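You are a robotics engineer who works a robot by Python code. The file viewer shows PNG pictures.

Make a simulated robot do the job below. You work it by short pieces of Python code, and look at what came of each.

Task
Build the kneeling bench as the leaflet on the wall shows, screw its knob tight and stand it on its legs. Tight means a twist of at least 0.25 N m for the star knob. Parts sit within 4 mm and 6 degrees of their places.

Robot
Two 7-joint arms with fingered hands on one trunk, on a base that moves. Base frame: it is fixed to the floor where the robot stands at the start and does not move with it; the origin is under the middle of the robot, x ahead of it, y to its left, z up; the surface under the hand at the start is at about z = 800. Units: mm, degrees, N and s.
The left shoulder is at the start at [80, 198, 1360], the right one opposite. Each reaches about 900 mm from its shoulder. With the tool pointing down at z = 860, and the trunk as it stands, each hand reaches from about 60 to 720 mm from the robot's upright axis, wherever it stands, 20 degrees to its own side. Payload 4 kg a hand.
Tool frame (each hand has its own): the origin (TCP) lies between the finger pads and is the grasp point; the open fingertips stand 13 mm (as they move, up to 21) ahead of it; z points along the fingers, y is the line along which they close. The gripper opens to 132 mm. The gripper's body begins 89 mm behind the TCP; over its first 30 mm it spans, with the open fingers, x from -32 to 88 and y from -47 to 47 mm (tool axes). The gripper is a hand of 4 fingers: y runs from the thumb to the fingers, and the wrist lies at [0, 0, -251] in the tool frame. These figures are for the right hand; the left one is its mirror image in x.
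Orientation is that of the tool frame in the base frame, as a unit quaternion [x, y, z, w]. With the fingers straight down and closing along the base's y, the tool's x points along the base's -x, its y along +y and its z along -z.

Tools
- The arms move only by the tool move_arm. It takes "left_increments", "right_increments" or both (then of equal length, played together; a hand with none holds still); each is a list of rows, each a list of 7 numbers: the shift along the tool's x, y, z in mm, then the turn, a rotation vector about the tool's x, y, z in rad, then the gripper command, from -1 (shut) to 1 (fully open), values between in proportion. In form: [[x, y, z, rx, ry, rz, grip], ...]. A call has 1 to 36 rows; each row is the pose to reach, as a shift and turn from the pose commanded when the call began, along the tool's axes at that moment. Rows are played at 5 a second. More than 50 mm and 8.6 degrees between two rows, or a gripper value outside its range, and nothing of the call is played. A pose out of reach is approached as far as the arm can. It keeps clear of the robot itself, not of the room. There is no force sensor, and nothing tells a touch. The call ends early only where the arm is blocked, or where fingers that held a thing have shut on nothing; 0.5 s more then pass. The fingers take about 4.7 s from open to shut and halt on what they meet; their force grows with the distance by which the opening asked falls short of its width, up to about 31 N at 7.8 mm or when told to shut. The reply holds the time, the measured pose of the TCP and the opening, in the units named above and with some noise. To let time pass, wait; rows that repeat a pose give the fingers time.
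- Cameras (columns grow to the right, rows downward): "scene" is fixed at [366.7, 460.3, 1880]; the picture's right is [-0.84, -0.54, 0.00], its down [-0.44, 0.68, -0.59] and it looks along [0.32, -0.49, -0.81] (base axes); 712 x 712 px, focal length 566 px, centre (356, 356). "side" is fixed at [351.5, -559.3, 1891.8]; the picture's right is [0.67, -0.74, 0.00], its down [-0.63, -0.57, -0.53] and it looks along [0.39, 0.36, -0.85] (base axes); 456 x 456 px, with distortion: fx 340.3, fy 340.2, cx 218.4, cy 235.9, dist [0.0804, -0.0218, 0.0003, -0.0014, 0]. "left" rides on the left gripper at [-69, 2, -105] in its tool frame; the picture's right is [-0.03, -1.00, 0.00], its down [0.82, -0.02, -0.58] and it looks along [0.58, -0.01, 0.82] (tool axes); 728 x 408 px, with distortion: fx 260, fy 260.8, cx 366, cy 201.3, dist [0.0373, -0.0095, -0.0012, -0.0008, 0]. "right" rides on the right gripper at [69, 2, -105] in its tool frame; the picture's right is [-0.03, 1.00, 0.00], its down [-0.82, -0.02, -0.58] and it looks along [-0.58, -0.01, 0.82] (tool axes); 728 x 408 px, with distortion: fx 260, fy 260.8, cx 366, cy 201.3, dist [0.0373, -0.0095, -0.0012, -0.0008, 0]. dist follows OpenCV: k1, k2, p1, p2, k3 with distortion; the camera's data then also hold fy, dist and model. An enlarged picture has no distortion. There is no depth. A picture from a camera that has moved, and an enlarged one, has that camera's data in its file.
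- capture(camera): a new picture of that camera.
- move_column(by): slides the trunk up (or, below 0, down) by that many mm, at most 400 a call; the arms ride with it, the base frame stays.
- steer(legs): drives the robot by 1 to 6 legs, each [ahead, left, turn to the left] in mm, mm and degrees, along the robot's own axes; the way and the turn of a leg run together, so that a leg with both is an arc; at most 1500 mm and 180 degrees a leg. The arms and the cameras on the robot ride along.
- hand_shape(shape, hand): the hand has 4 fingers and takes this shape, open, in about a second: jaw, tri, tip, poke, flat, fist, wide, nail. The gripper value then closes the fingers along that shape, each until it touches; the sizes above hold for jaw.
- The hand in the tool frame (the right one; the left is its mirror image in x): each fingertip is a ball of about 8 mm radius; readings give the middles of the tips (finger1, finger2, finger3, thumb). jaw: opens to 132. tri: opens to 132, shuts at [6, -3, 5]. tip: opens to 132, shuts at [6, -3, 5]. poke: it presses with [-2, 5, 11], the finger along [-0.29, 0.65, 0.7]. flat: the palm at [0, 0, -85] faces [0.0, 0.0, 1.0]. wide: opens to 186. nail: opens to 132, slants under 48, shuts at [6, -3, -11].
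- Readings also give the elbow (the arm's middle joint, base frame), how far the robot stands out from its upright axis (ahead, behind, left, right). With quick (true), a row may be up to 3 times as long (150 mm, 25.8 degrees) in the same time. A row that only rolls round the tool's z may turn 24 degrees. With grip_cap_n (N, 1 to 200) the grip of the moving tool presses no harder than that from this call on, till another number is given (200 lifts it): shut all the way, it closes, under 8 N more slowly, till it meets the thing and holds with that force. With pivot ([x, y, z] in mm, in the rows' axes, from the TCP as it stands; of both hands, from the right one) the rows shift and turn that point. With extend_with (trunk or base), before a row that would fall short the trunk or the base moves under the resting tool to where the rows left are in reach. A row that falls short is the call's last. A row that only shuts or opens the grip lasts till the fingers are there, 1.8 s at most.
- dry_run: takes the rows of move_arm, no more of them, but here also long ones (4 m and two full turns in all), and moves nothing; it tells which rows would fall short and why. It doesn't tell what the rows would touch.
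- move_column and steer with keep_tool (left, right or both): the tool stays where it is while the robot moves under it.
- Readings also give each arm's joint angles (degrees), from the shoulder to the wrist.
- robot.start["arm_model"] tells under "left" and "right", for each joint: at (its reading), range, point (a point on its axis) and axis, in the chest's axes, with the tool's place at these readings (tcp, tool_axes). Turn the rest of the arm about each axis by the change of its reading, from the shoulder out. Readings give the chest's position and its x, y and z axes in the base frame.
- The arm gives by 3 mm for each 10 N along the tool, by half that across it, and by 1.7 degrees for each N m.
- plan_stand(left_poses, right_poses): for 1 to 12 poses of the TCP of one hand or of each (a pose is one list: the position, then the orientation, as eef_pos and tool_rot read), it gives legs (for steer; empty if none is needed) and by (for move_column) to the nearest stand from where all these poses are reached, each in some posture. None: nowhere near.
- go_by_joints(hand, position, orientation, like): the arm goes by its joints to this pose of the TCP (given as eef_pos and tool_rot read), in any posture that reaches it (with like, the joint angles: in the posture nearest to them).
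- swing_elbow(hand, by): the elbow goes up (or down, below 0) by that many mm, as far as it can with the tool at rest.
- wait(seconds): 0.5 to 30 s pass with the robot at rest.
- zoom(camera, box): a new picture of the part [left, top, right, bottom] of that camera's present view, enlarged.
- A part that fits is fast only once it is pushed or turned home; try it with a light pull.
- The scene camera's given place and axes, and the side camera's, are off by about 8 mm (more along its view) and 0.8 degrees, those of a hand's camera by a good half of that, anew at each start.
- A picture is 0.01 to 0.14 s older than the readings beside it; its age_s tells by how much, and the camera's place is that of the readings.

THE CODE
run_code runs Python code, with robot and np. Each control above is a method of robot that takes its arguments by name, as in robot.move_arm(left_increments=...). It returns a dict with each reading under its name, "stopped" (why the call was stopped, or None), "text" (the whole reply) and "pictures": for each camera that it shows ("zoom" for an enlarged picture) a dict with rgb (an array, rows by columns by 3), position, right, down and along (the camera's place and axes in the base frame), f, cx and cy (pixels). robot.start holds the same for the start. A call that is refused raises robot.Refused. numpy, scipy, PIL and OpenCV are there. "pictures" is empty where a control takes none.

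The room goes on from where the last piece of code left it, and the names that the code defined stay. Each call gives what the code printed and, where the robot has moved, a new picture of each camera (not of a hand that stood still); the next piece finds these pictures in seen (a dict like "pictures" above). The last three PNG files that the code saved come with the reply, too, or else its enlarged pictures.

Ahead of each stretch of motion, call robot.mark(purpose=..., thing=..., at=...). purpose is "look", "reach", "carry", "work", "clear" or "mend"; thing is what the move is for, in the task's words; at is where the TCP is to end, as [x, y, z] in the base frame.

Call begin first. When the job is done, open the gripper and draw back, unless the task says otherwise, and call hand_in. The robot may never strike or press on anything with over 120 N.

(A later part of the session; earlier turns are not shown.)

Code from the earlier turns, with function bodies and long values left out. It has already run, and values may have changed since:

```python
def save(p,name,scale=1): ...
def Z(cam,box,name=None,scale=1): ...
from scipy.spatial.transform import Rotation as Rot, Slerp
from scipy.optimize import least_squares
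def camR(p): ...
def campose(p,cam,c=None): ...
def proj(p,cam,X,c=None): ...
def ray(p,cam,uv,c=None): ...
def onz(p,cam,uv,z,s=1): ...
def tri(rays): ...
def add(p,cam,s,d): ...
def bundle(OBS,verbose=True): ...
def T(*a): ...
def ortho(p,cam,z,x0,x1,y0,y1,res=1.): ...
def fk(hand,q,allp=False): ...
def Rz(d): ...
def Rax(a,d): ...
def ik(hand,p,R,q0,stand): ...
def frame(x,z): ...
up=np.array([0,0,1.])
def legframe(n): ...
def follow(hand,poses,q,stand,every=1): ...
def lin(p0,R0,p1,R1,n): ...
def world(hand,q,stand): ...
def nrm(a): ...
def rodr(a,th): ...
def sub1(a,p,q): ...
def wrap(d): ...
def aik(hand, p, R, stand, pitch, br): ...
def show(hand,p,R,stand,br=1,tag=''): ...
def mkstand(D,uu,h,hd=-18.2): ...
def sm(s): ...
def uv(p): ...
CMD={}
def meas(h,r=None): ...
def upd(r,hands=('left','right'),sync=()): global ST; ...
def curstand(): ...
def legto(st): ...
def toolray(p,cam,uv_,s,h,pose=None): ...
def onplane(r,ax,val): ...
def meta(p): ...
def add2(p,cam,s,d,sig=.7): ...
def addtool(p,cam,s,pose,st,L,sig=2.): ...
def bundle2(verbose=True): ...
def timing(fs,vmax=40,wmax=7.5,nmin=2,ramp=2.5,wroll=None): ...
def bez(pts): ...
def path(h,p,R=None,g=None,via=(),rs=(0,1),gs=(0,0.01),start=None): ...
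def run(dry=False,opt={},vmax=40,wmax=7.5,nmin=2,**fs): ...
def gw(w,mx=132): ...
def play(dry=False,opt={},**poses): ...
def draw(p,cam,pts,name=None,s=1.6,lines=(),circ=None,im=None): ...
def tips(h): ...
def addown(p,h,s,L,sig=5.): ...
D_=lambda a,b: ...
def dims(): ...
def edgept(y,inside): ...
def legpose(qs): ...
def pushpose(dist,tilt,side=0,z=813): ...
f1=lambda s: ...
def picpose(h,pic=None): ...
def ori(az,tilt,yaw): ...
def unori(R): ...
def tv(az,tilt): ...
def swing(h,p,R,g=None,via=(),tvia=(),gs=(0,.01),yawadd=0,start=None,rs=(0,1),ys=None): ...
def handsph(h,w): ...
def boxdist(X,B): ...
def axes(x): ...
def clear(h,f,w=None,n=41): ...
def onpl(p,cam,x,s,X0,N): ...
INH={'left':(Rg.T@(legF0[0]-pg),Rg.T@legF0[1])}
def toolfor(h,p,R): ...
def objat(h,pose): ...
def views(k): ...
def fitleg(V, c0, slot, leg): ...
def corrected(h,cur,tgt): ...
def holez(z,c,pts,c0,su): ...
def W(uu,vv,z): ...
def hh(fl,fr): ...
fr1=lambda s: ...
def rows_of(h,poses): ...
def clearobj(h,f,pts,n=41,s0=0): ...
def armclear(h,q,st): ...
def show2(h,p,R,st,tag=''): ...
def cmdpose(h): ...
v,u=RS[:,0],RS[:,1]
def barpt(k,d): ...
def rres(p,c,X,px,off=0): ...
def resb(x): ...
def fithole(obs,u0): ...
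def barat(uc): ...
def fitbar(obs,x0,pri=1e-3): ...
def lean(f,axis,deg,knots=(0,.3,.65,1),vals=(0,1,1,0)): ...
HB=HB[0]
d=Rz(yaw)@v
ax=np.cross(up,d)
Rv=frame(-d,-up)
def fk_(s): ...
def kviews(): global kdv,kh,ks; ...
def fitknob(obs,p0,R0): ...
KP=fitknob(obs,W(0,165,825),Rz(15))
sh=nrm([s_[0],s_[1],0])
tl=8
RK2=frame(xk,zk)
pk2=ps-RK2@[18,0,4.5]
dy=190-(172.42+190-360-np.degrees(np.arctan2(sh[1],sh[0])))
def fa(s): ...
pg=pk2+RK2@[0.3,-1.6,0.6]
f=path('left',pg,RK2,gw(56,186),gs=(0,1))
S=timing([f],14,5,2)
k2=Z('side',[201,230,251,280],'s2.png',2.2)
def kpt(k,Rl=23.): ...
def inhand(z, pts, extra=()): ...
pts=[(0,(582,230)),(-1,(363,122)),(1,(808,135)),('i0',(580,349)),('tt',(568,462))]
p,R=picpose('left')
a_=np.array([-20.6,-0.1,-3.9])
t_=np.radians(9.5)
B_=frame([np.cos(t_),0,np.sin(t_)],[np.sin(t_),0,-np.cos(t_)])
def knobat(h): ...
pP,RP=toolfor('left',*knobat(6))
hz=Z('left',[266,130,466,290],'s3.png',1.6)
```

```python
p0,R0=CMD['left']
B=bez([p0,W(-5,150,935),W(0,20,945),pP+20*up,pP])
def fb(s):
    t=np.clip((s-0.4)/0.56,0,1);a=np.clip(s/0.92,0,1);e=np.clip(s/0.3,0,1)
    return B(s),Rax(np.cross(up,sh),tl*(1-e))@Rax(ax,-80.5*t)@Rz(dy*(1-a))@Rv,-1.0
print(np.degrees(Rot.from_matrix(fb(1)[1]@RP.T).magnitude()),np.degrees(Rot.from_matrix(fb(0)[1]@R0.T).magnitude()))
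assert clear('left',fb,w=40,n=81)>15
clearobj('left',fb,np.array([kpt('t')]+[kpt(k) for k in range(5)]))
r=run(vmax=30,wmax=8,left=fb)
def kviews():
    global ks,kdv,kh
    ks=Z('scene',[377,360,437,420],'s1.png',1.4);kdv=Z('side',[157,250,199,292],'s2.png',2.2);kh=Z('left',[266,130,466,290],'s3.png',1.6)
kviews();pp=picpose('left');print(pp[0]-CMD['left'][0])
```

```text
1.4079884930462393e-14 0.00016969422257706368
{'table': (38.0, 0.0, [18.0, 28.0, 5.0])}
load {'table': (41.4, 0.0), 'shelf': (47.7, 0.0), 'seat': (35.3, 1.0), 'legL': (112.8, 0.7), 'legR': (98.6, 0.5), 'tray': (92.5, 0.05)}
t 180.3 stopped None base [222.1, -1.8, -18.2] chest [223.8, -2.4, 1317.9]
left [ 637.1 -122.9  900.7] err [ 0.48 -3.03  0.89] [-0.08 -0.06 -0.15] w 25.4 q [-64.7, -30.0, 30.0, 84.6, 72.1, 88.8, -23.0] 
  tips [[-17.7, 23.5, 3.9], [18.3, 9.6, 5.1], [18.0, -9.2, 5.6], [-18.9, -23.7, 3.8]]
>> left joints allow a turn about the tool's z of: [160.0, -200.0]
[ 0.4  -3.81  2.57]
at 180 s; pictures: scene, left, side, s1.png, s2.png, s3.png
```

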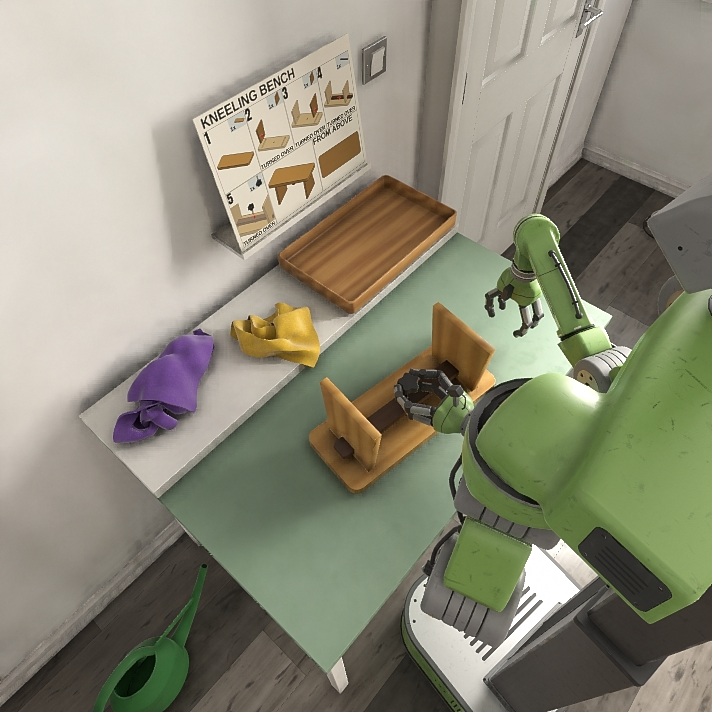

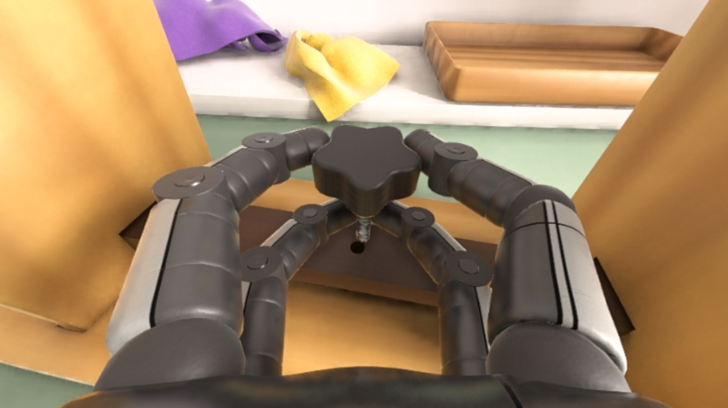

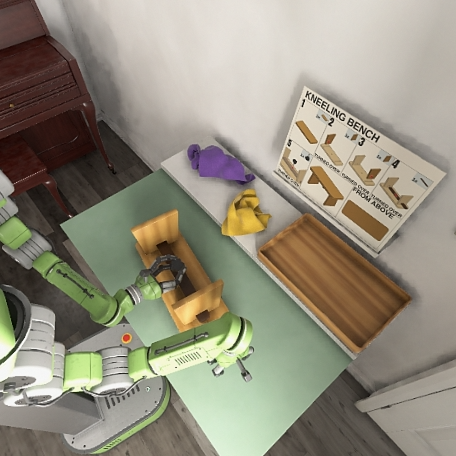

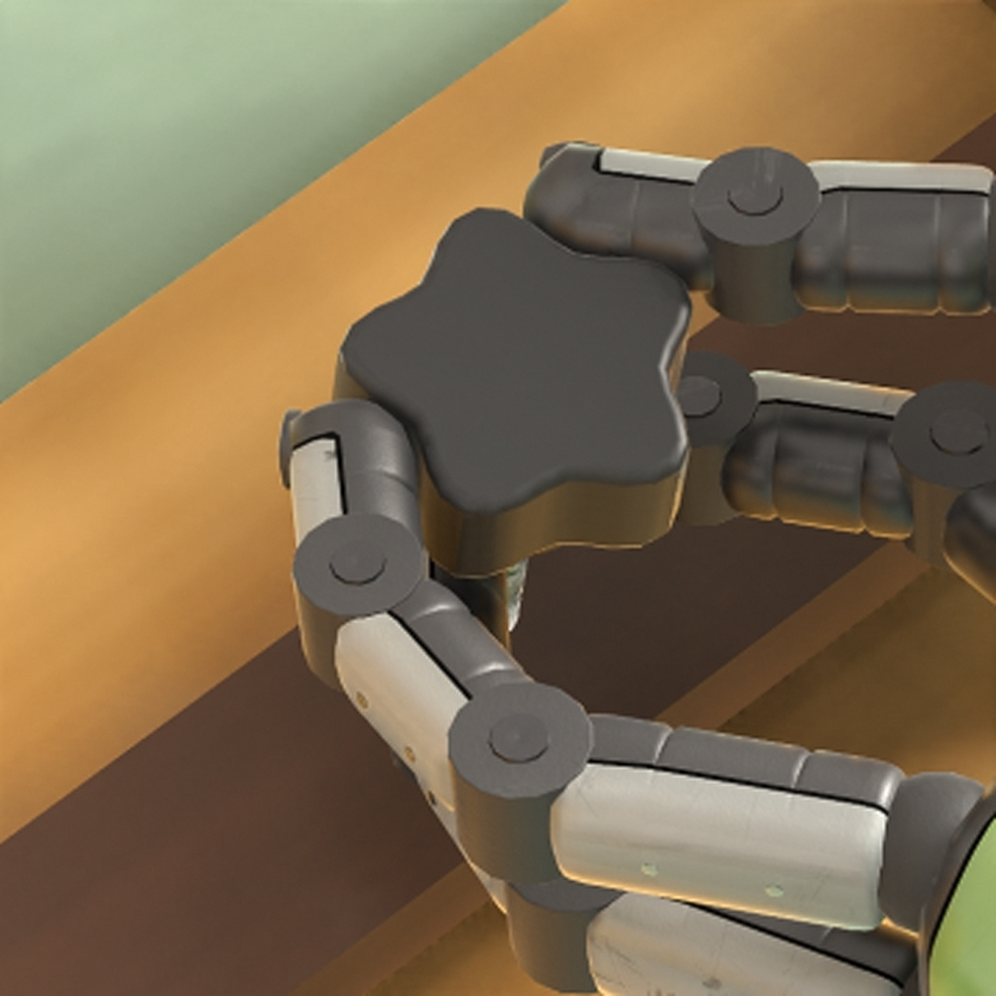

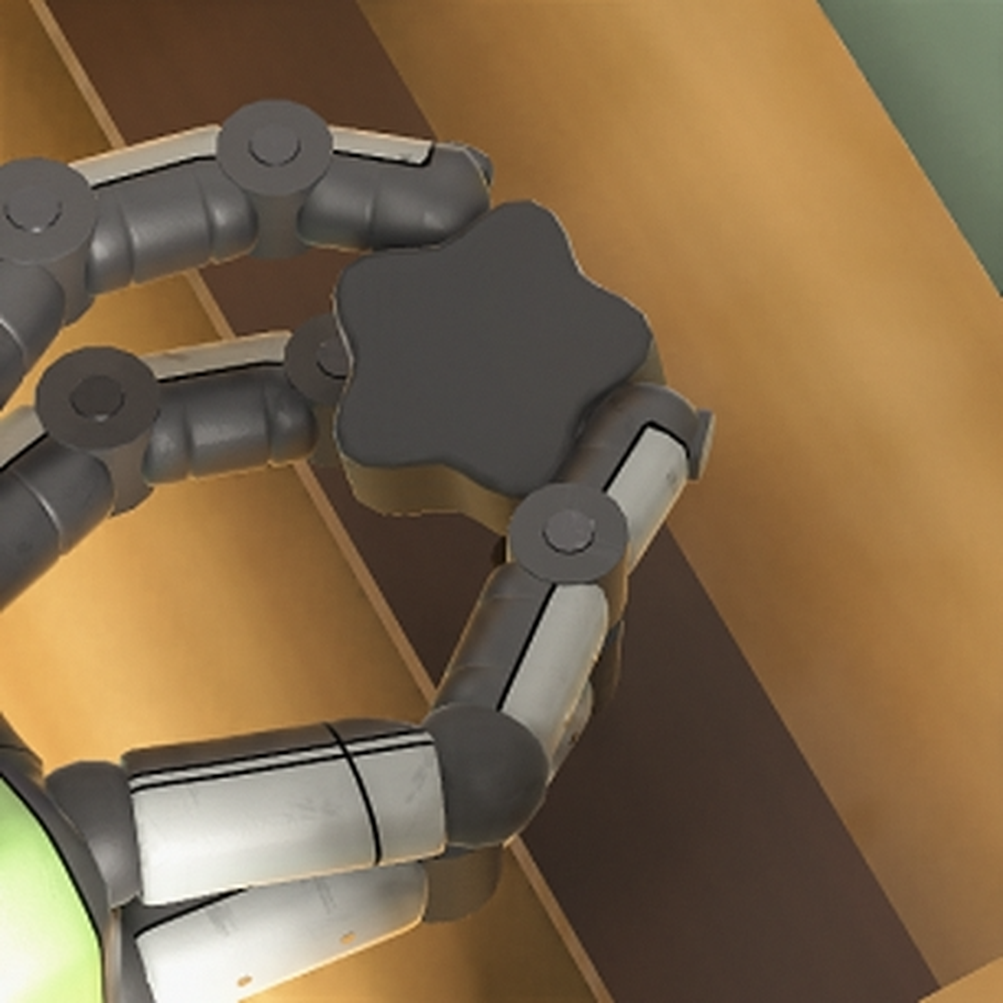

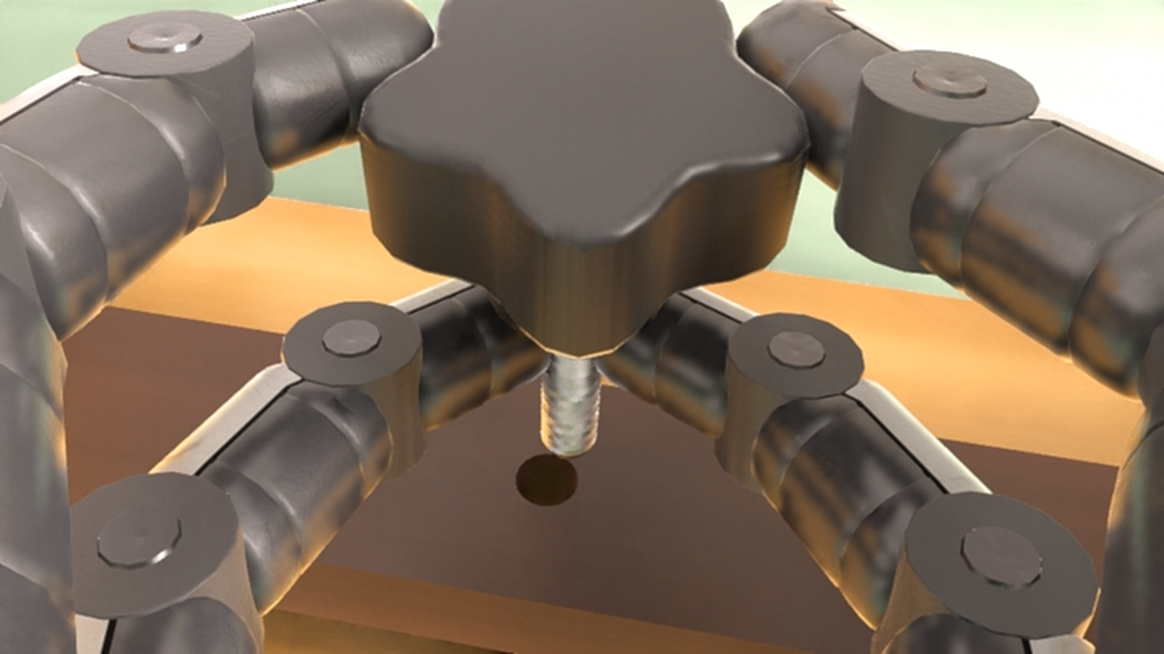

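```python
def fitk(sc,sd,hp,hole,p0=None):
    p0,R0=knobat(6)
    def pose(x): return p0+x[:3],Rot.from_rotvec(np.radians(x[3:6])).as_matrix()@R0
    def res(x):
        p,R=pose(x);off=x[6:9]
        return np.concatenate([rres(ks,'scene',p+R@kpt(k),px) for k,px in sc]+[rres(kdv,'side',p+R@kpt(k),px) for k,px in sd]+[2*rres(kh,'left',p+R@kpt(k),px,off) for k,px in hp]+([4*rres(kh,'left',HB,hole,off)] if hole else [])+[off*0.2])
    s=least_squares(res,[0]*9);p,R=pose(s.x);print('face',p-HB,'tilt',np.degrees(R[:2,0]),'tip',p+R@kpt('t')-HB,'off',s.x[6:],'res',np.abs(s.fun).max());return p,R
cur=fitk([(0,(677,473)),(1,(680,280)),(2,(490,211)),(-2,(342,348)),(-1,(475,513))],[(0,(345,457)),(1,(530,496)),(2,(652,335)),(-2,(527,202)),(-1,(342,272))],
 [(0,(582,243)),(-1,(362,130)),(1,(808,143)),('i0',(580,358)),('tt',(569,457))],(547,480))
p,R=cur
print(proj(ks,'scene',p+R@kpt('t'))*1.4,proj(ks,'scene',p+R@[45,0,0])*1.4,proj(ks,'scene',HB)*1.4)
t1=Z('left',[340,218,385,258],'s3.png',1.6);t2=Z('scene',[397,387,417,407],'s1.png',1.4)
```

```text
face [-1.84 -3.11 71.07] tilt [ 2.22 -0.18] tip [ 0.58 -3.31  8.61] off [-0.58  1.52  0.04] res 0.9474641043683221
[[489.92 615.76]] [[501.65 546.37]] [[477.32 671.24]]
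at 180 s; pictures: s3.png, s1.png
```

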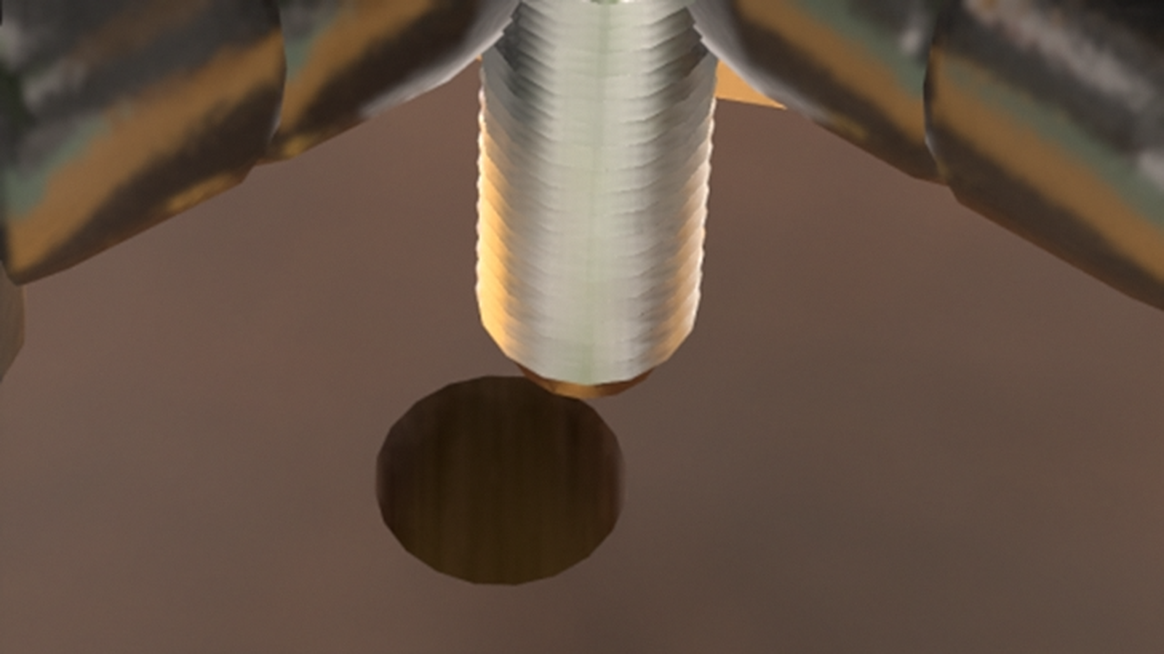

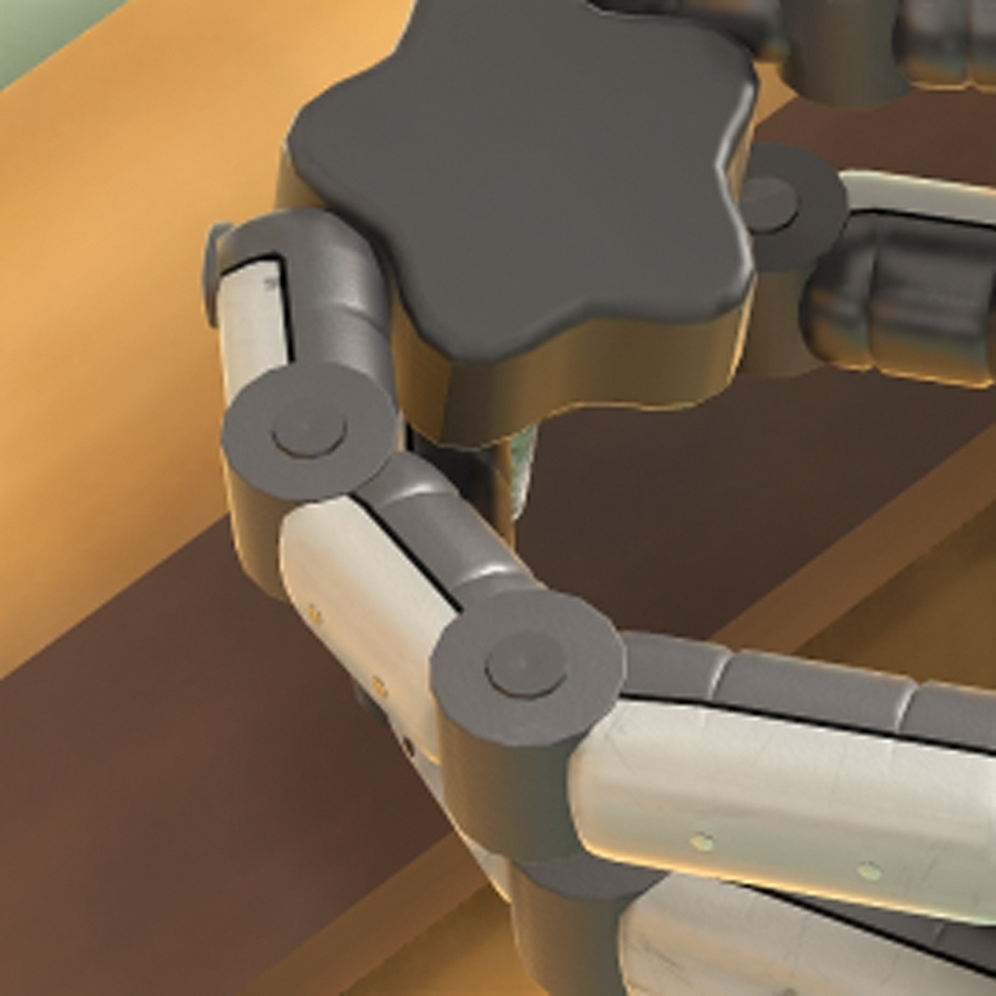

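```python
def ktarget(cur,h):
    dR=Rot.align_vectors([-up],[cur[1][:,0]])[0].as_matrix();return HB+(h+62.5)*up,dR@cur[1]
tp=corrected('left',cur,ktarget(cur,2))
r=run(vmax=4,wmax=1.5,left=path('left',*tp))
kviews();t1=Z('left',[340,218,385,258],'s4.png',1.6);pp=picpose('left');print(pp[0]-CMD['left'][0])
from PIL import Image
im=Image.new('RGB',(2000,1003));im.paste(Image.open('s1.png'),(0,0));im.paste(Image.open('s2.png'),(1000,0));im.save('s5.png')
```

```text
t 181.3 stopped None base [222.0, -1.8, -18.2] chest [223.8, -2.4, 1317.9]
left [ 639.3 -118.5  893.2] err [ 1.75 -1.81  0.02] [ 0.07  0.3  -0.16] w 25.4 q [-63.9, -31.1, 30.6, 85.7, 75.4, 87.7, -24.0] 
  tips [[-17.7, 23.5, 3.9], [18.3, 9.6, 5.1], [18.0, -9.2, 5.6], [-18.9, -23.7, 3.8]]
>> left joints allow a turn about the tool's z of: [160.0, -200.0]
[ 0.43 -2.94  0.4 ]
at 181 s; pictures: scene, left, side, s3.png, s4.png, s5.png
```

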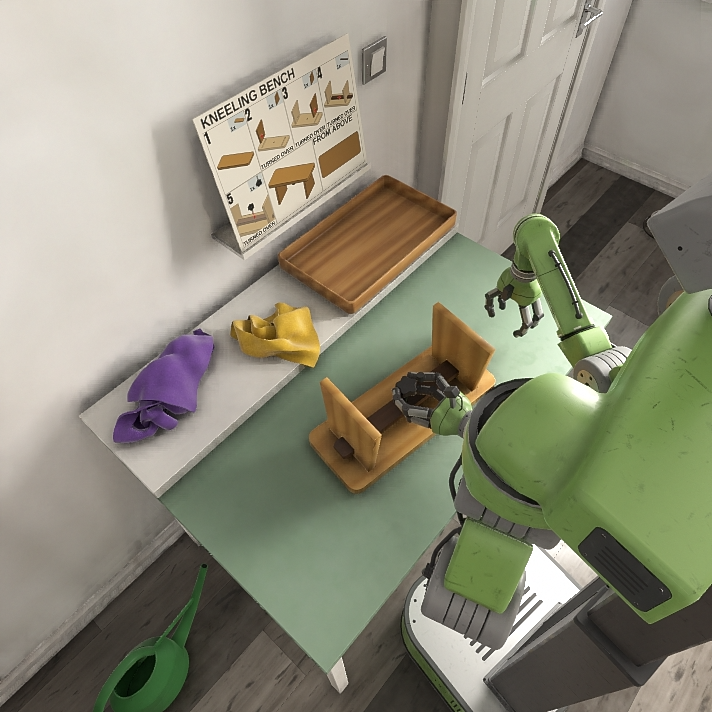

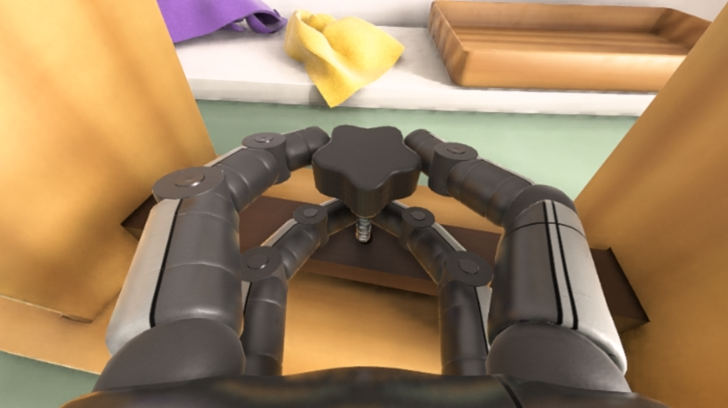

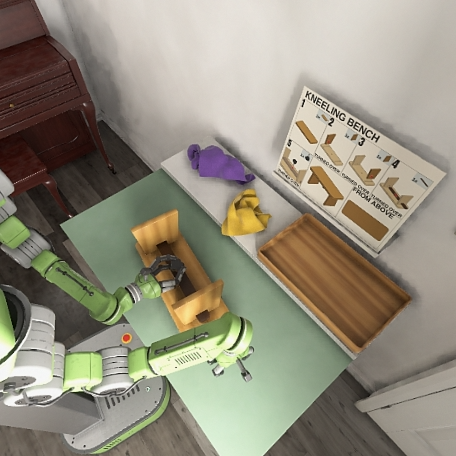

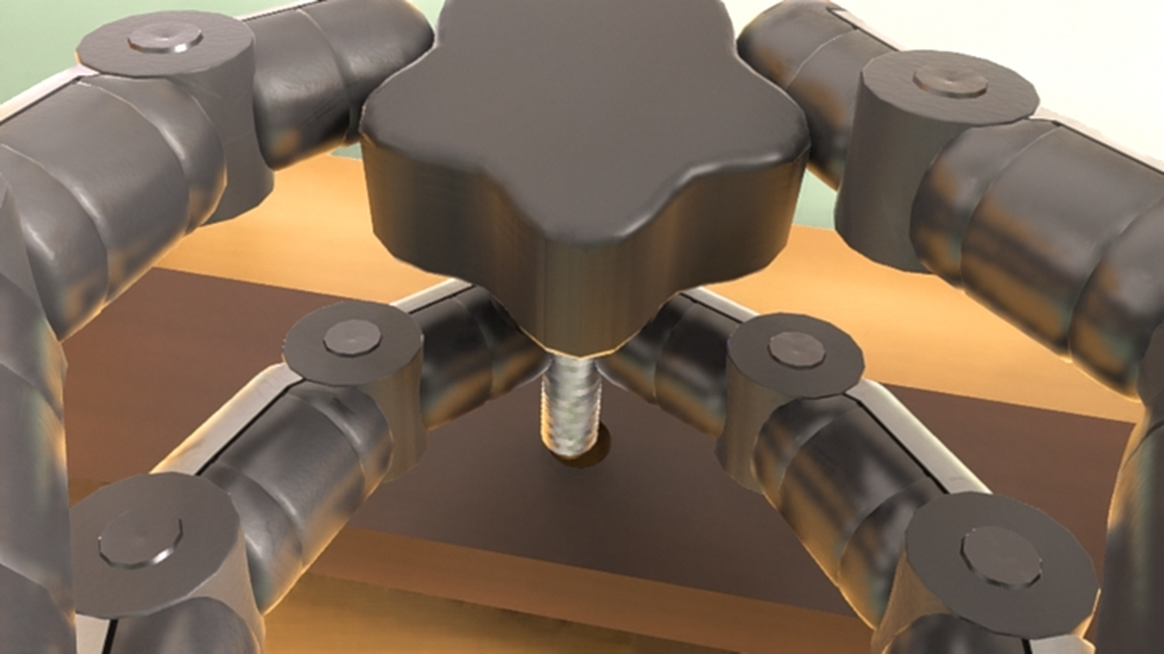

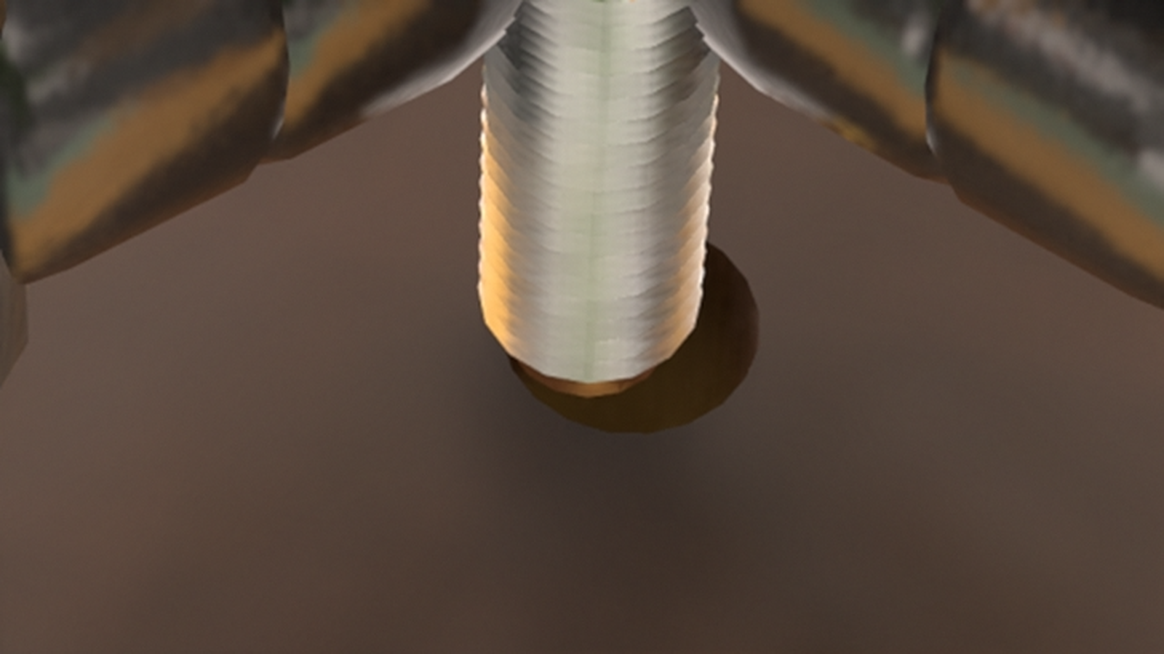

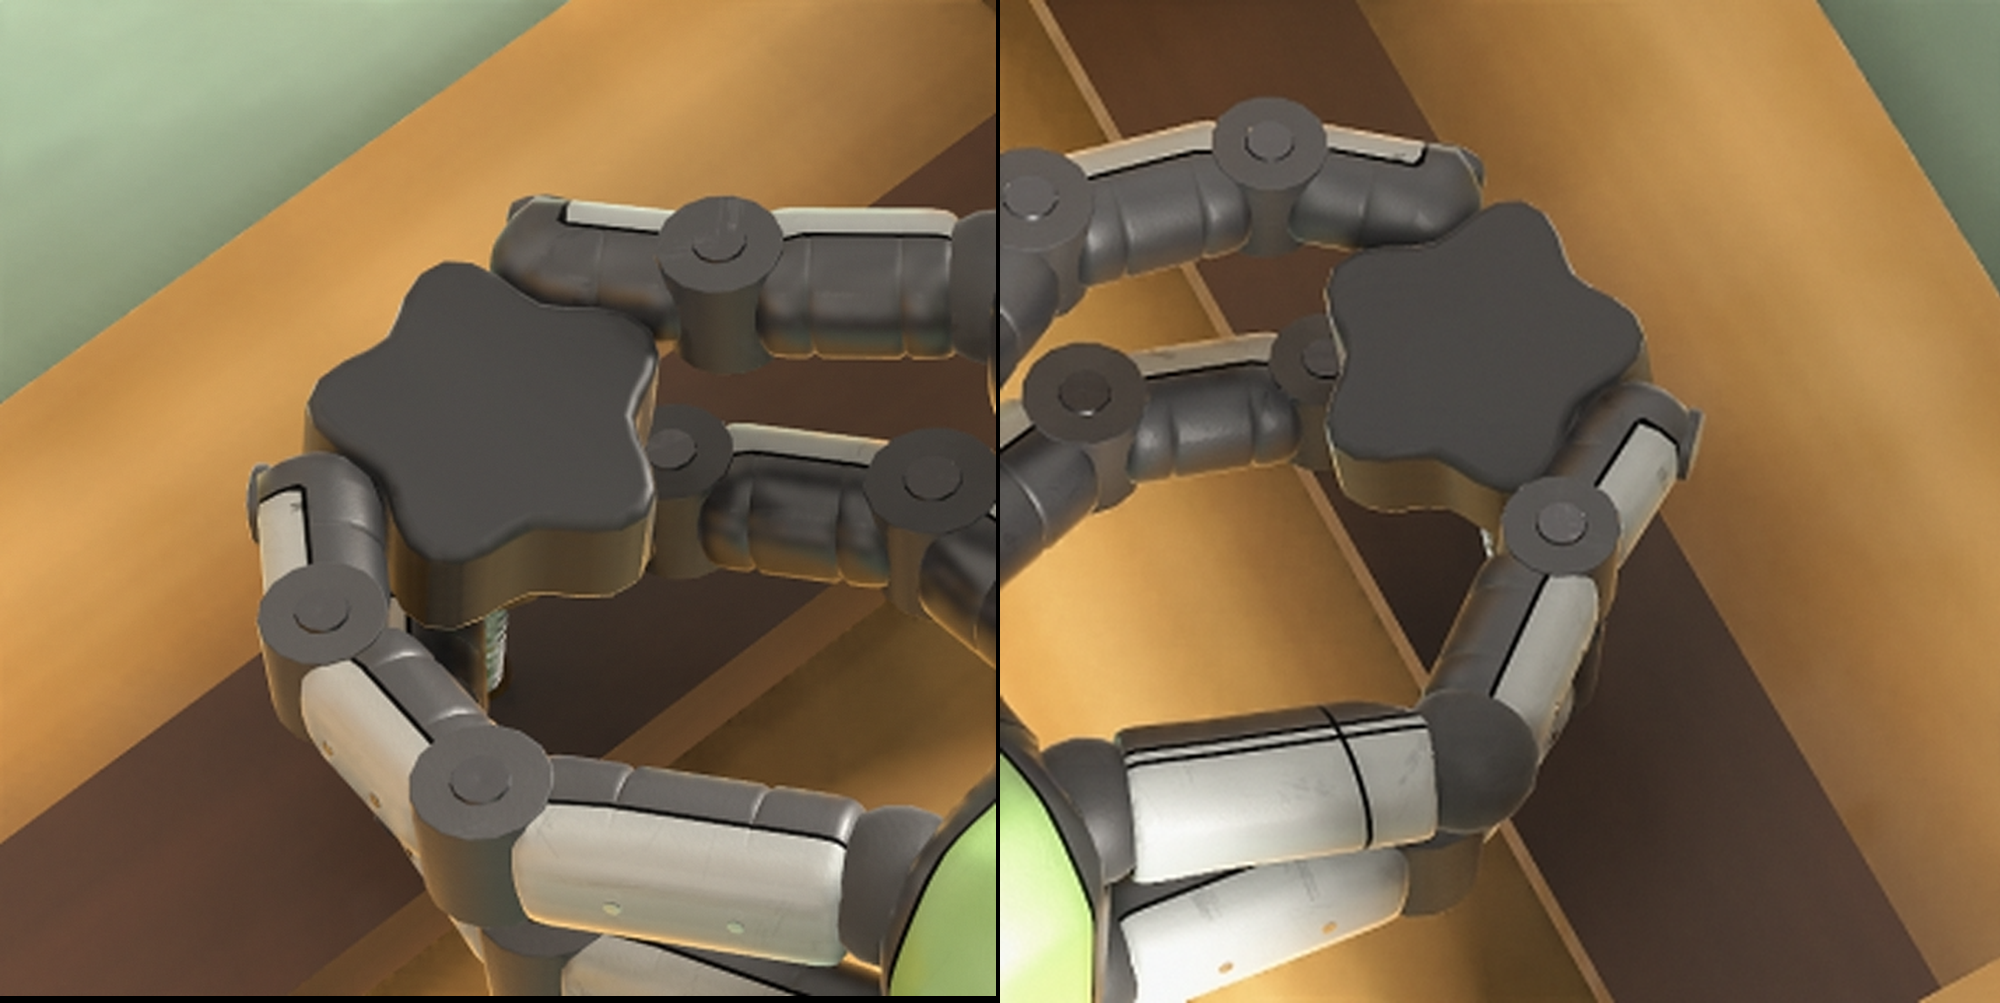

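```python
cur=fitk([(0,(643,517)),(1,(647,328)),(2,(457,264)),(-2,(310,402)),(-1,(443,561))],[(0,(337,454)),(1,(522,494)),(2,(642,337)),(-2,(518,204)),(-1,(333,271))],
 [(0,(582,243)),(-1,(362,130)),(1,(808,143)),('i0',(580,358)),('tt',(569,457))],(580,441))
```

```text
face [-0.18  1.27 63.85] tilt [-0.4   0.26] tip [-0.62  1.55  1.35] off [-0.67  2.03  1.41] res 0.982002822361892
at 181 s; pictures: none, as the robot has not moved
```

```python
p0,R0=CMD['left'];dl=np.array([0.2,-1.5,0])
r=play(left=[(p0+dl-0.3*up,R0,-1.),(p0+dl-1.2*up,R0,-1.),(p0+dl-3*up,R0,-1.),(p0+dl-5*up,R0,-1.)])
kviews();t1=Z('left',[340,218,385,258],'s4.png',1.6);pp=picpose('left');print(pp[0]-CMD['left'][0])
im=Image.new('RGB',(2000,1003));im.paste(Image.open('s1.png'),(0,0));im.paste(Image.open('s2.png'),(1000,0));im.save('s5.png')
```

```text
t 182.2 stopped None base [222.1, -1.8, -18.2] chest [223.8, -2.4, 1317.9]
left [ 638.3 -120.2  887.8] err [ 0.55 -2.01 -0.38] [ 0.07  0.3  -0.16] w 25.4 q [-63.9, -30.4, 30.2, 84.8, 75.4, 87.5, -23.3] 
  tips [[-17.7, 23.5, 3.9], [18.3, 9.6, 5.1], [18.0, -9.2, 5.6], [-18.9, -23.7, 3.8]]
>> left joints allow a turn about the tool's z of: [160.0, -200.0]
[ 0.67 -2.86  2.04]
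at 182 s; pictures: scene, left, side, s3.png, s4.png, s5.png
```

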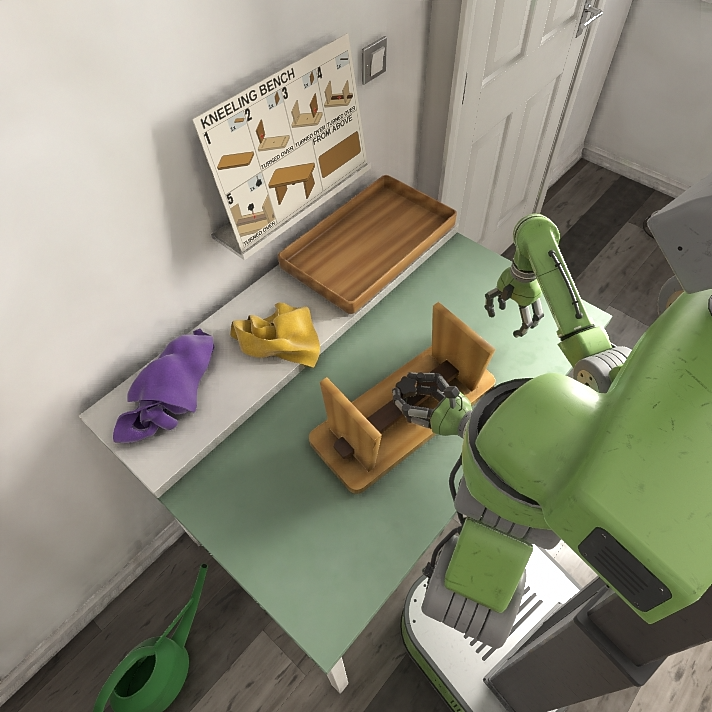

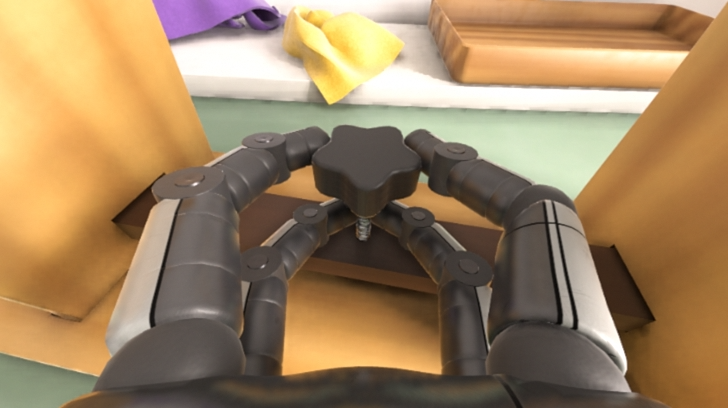

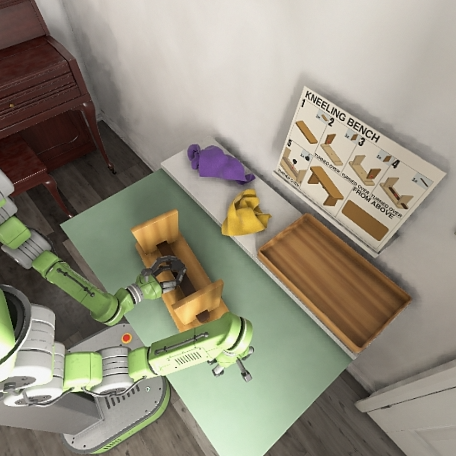

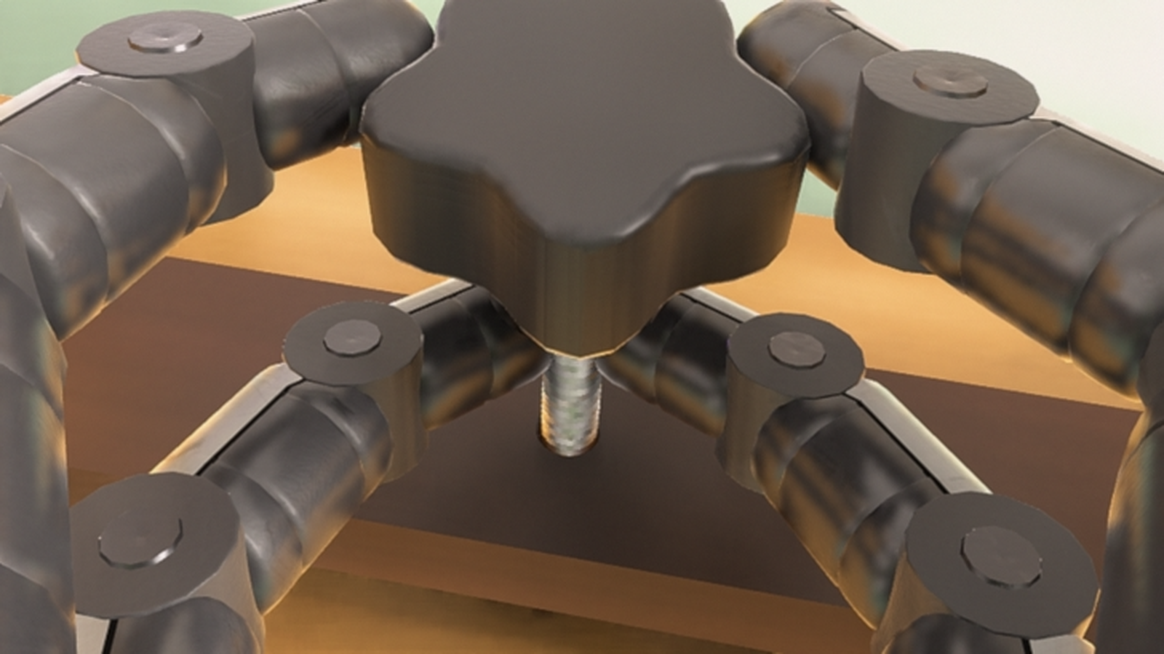

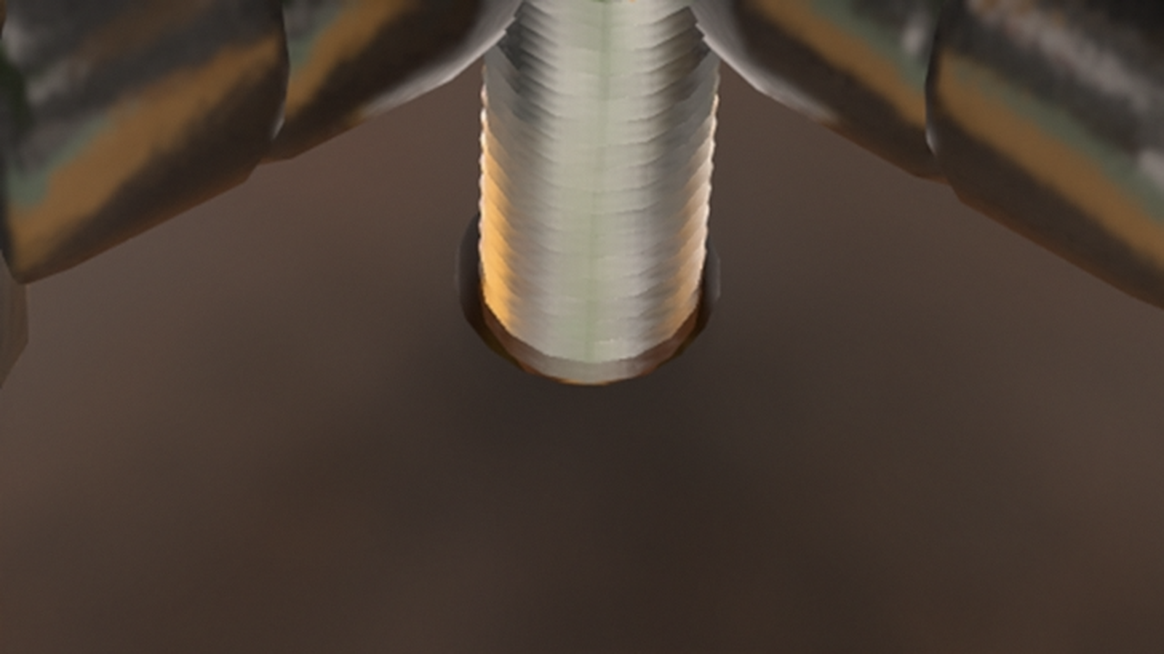

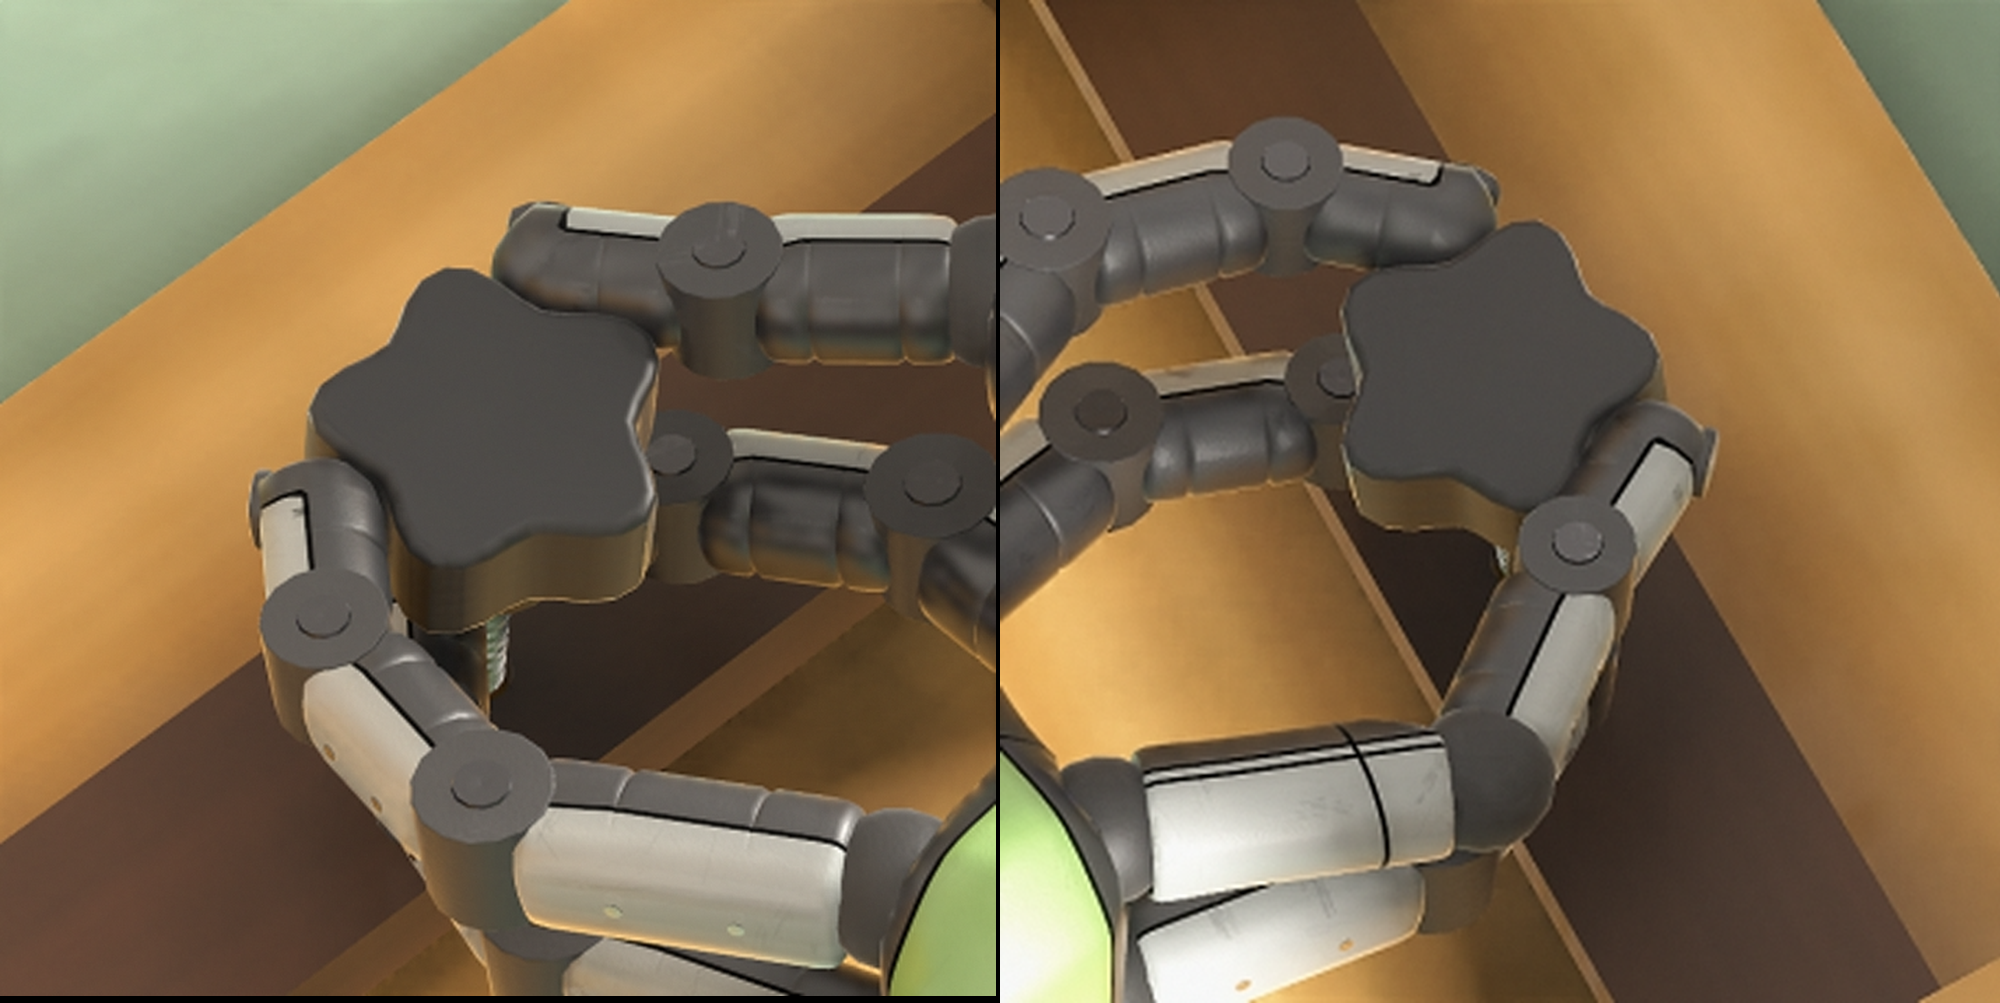

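```python
p0,R0=CMD['left'];p1=p0-10.5*up
r=run(vmax=3.5,left=path('left',p1))
t0=Z('left',[266,130,466,290],'s4.png',1.6)
robot.mark(purpose='clear',thing='star knob',at=[float(x) for x in p1])
r=play(left=[(p1,R0,gw(66,186))])
kviews()
im=Image.new('RGB',(2000,1003));im.paste(Image.open('s1.png'),(0,0));im.paste(Image.open('s2.png'),(1000,0));im.save('s5.png')
```

```text
t 183.7 stopped None base [222.1, -1.8, -18.2] chest [223.7, -2.5, 1317.9]
left [ 638.2 -120.8  878. ] err [ 0.45 -2.61  0.32] [0.09 0.3  0.  ] w 25.4 q [-63.9, -29.3, 29.0, 83.1, 75.0, 87.1, -21.3] 
  tips [[-17.7, 23.5, 3.9], [18.3, 9.6, 5.1], [18.0, -9.2, 5.6], [-18.9, -23.7, 3.8]]
>> left joints allow a turn about the tool's z of: [160.0, -190.0]
t 185.8 stopped None base [222.1, -1.8, -18.2] chest [223.7, -2.4, 1317.9]
left [ 638.2 -120.5  878. ] err [ 0.45 -2.31  0.32] [0.09 0.3  0.  ] w 66.2 q [-63.9, -29.4, 29.0, 83.2, 75.0, 87.1, -21.3] 
  tips [[-17.6, 40.2, 4.9], [18.6, 40.9, 5.0], [17.3, -40.8, 5.2], [-18.9, -41.0, 6.4]]
>> left joints allow a turn about the tool's z of: [160.0, -190.0]
at 186 s; pictures: scene, left, side, s2.png, s3.png, s5.png
```

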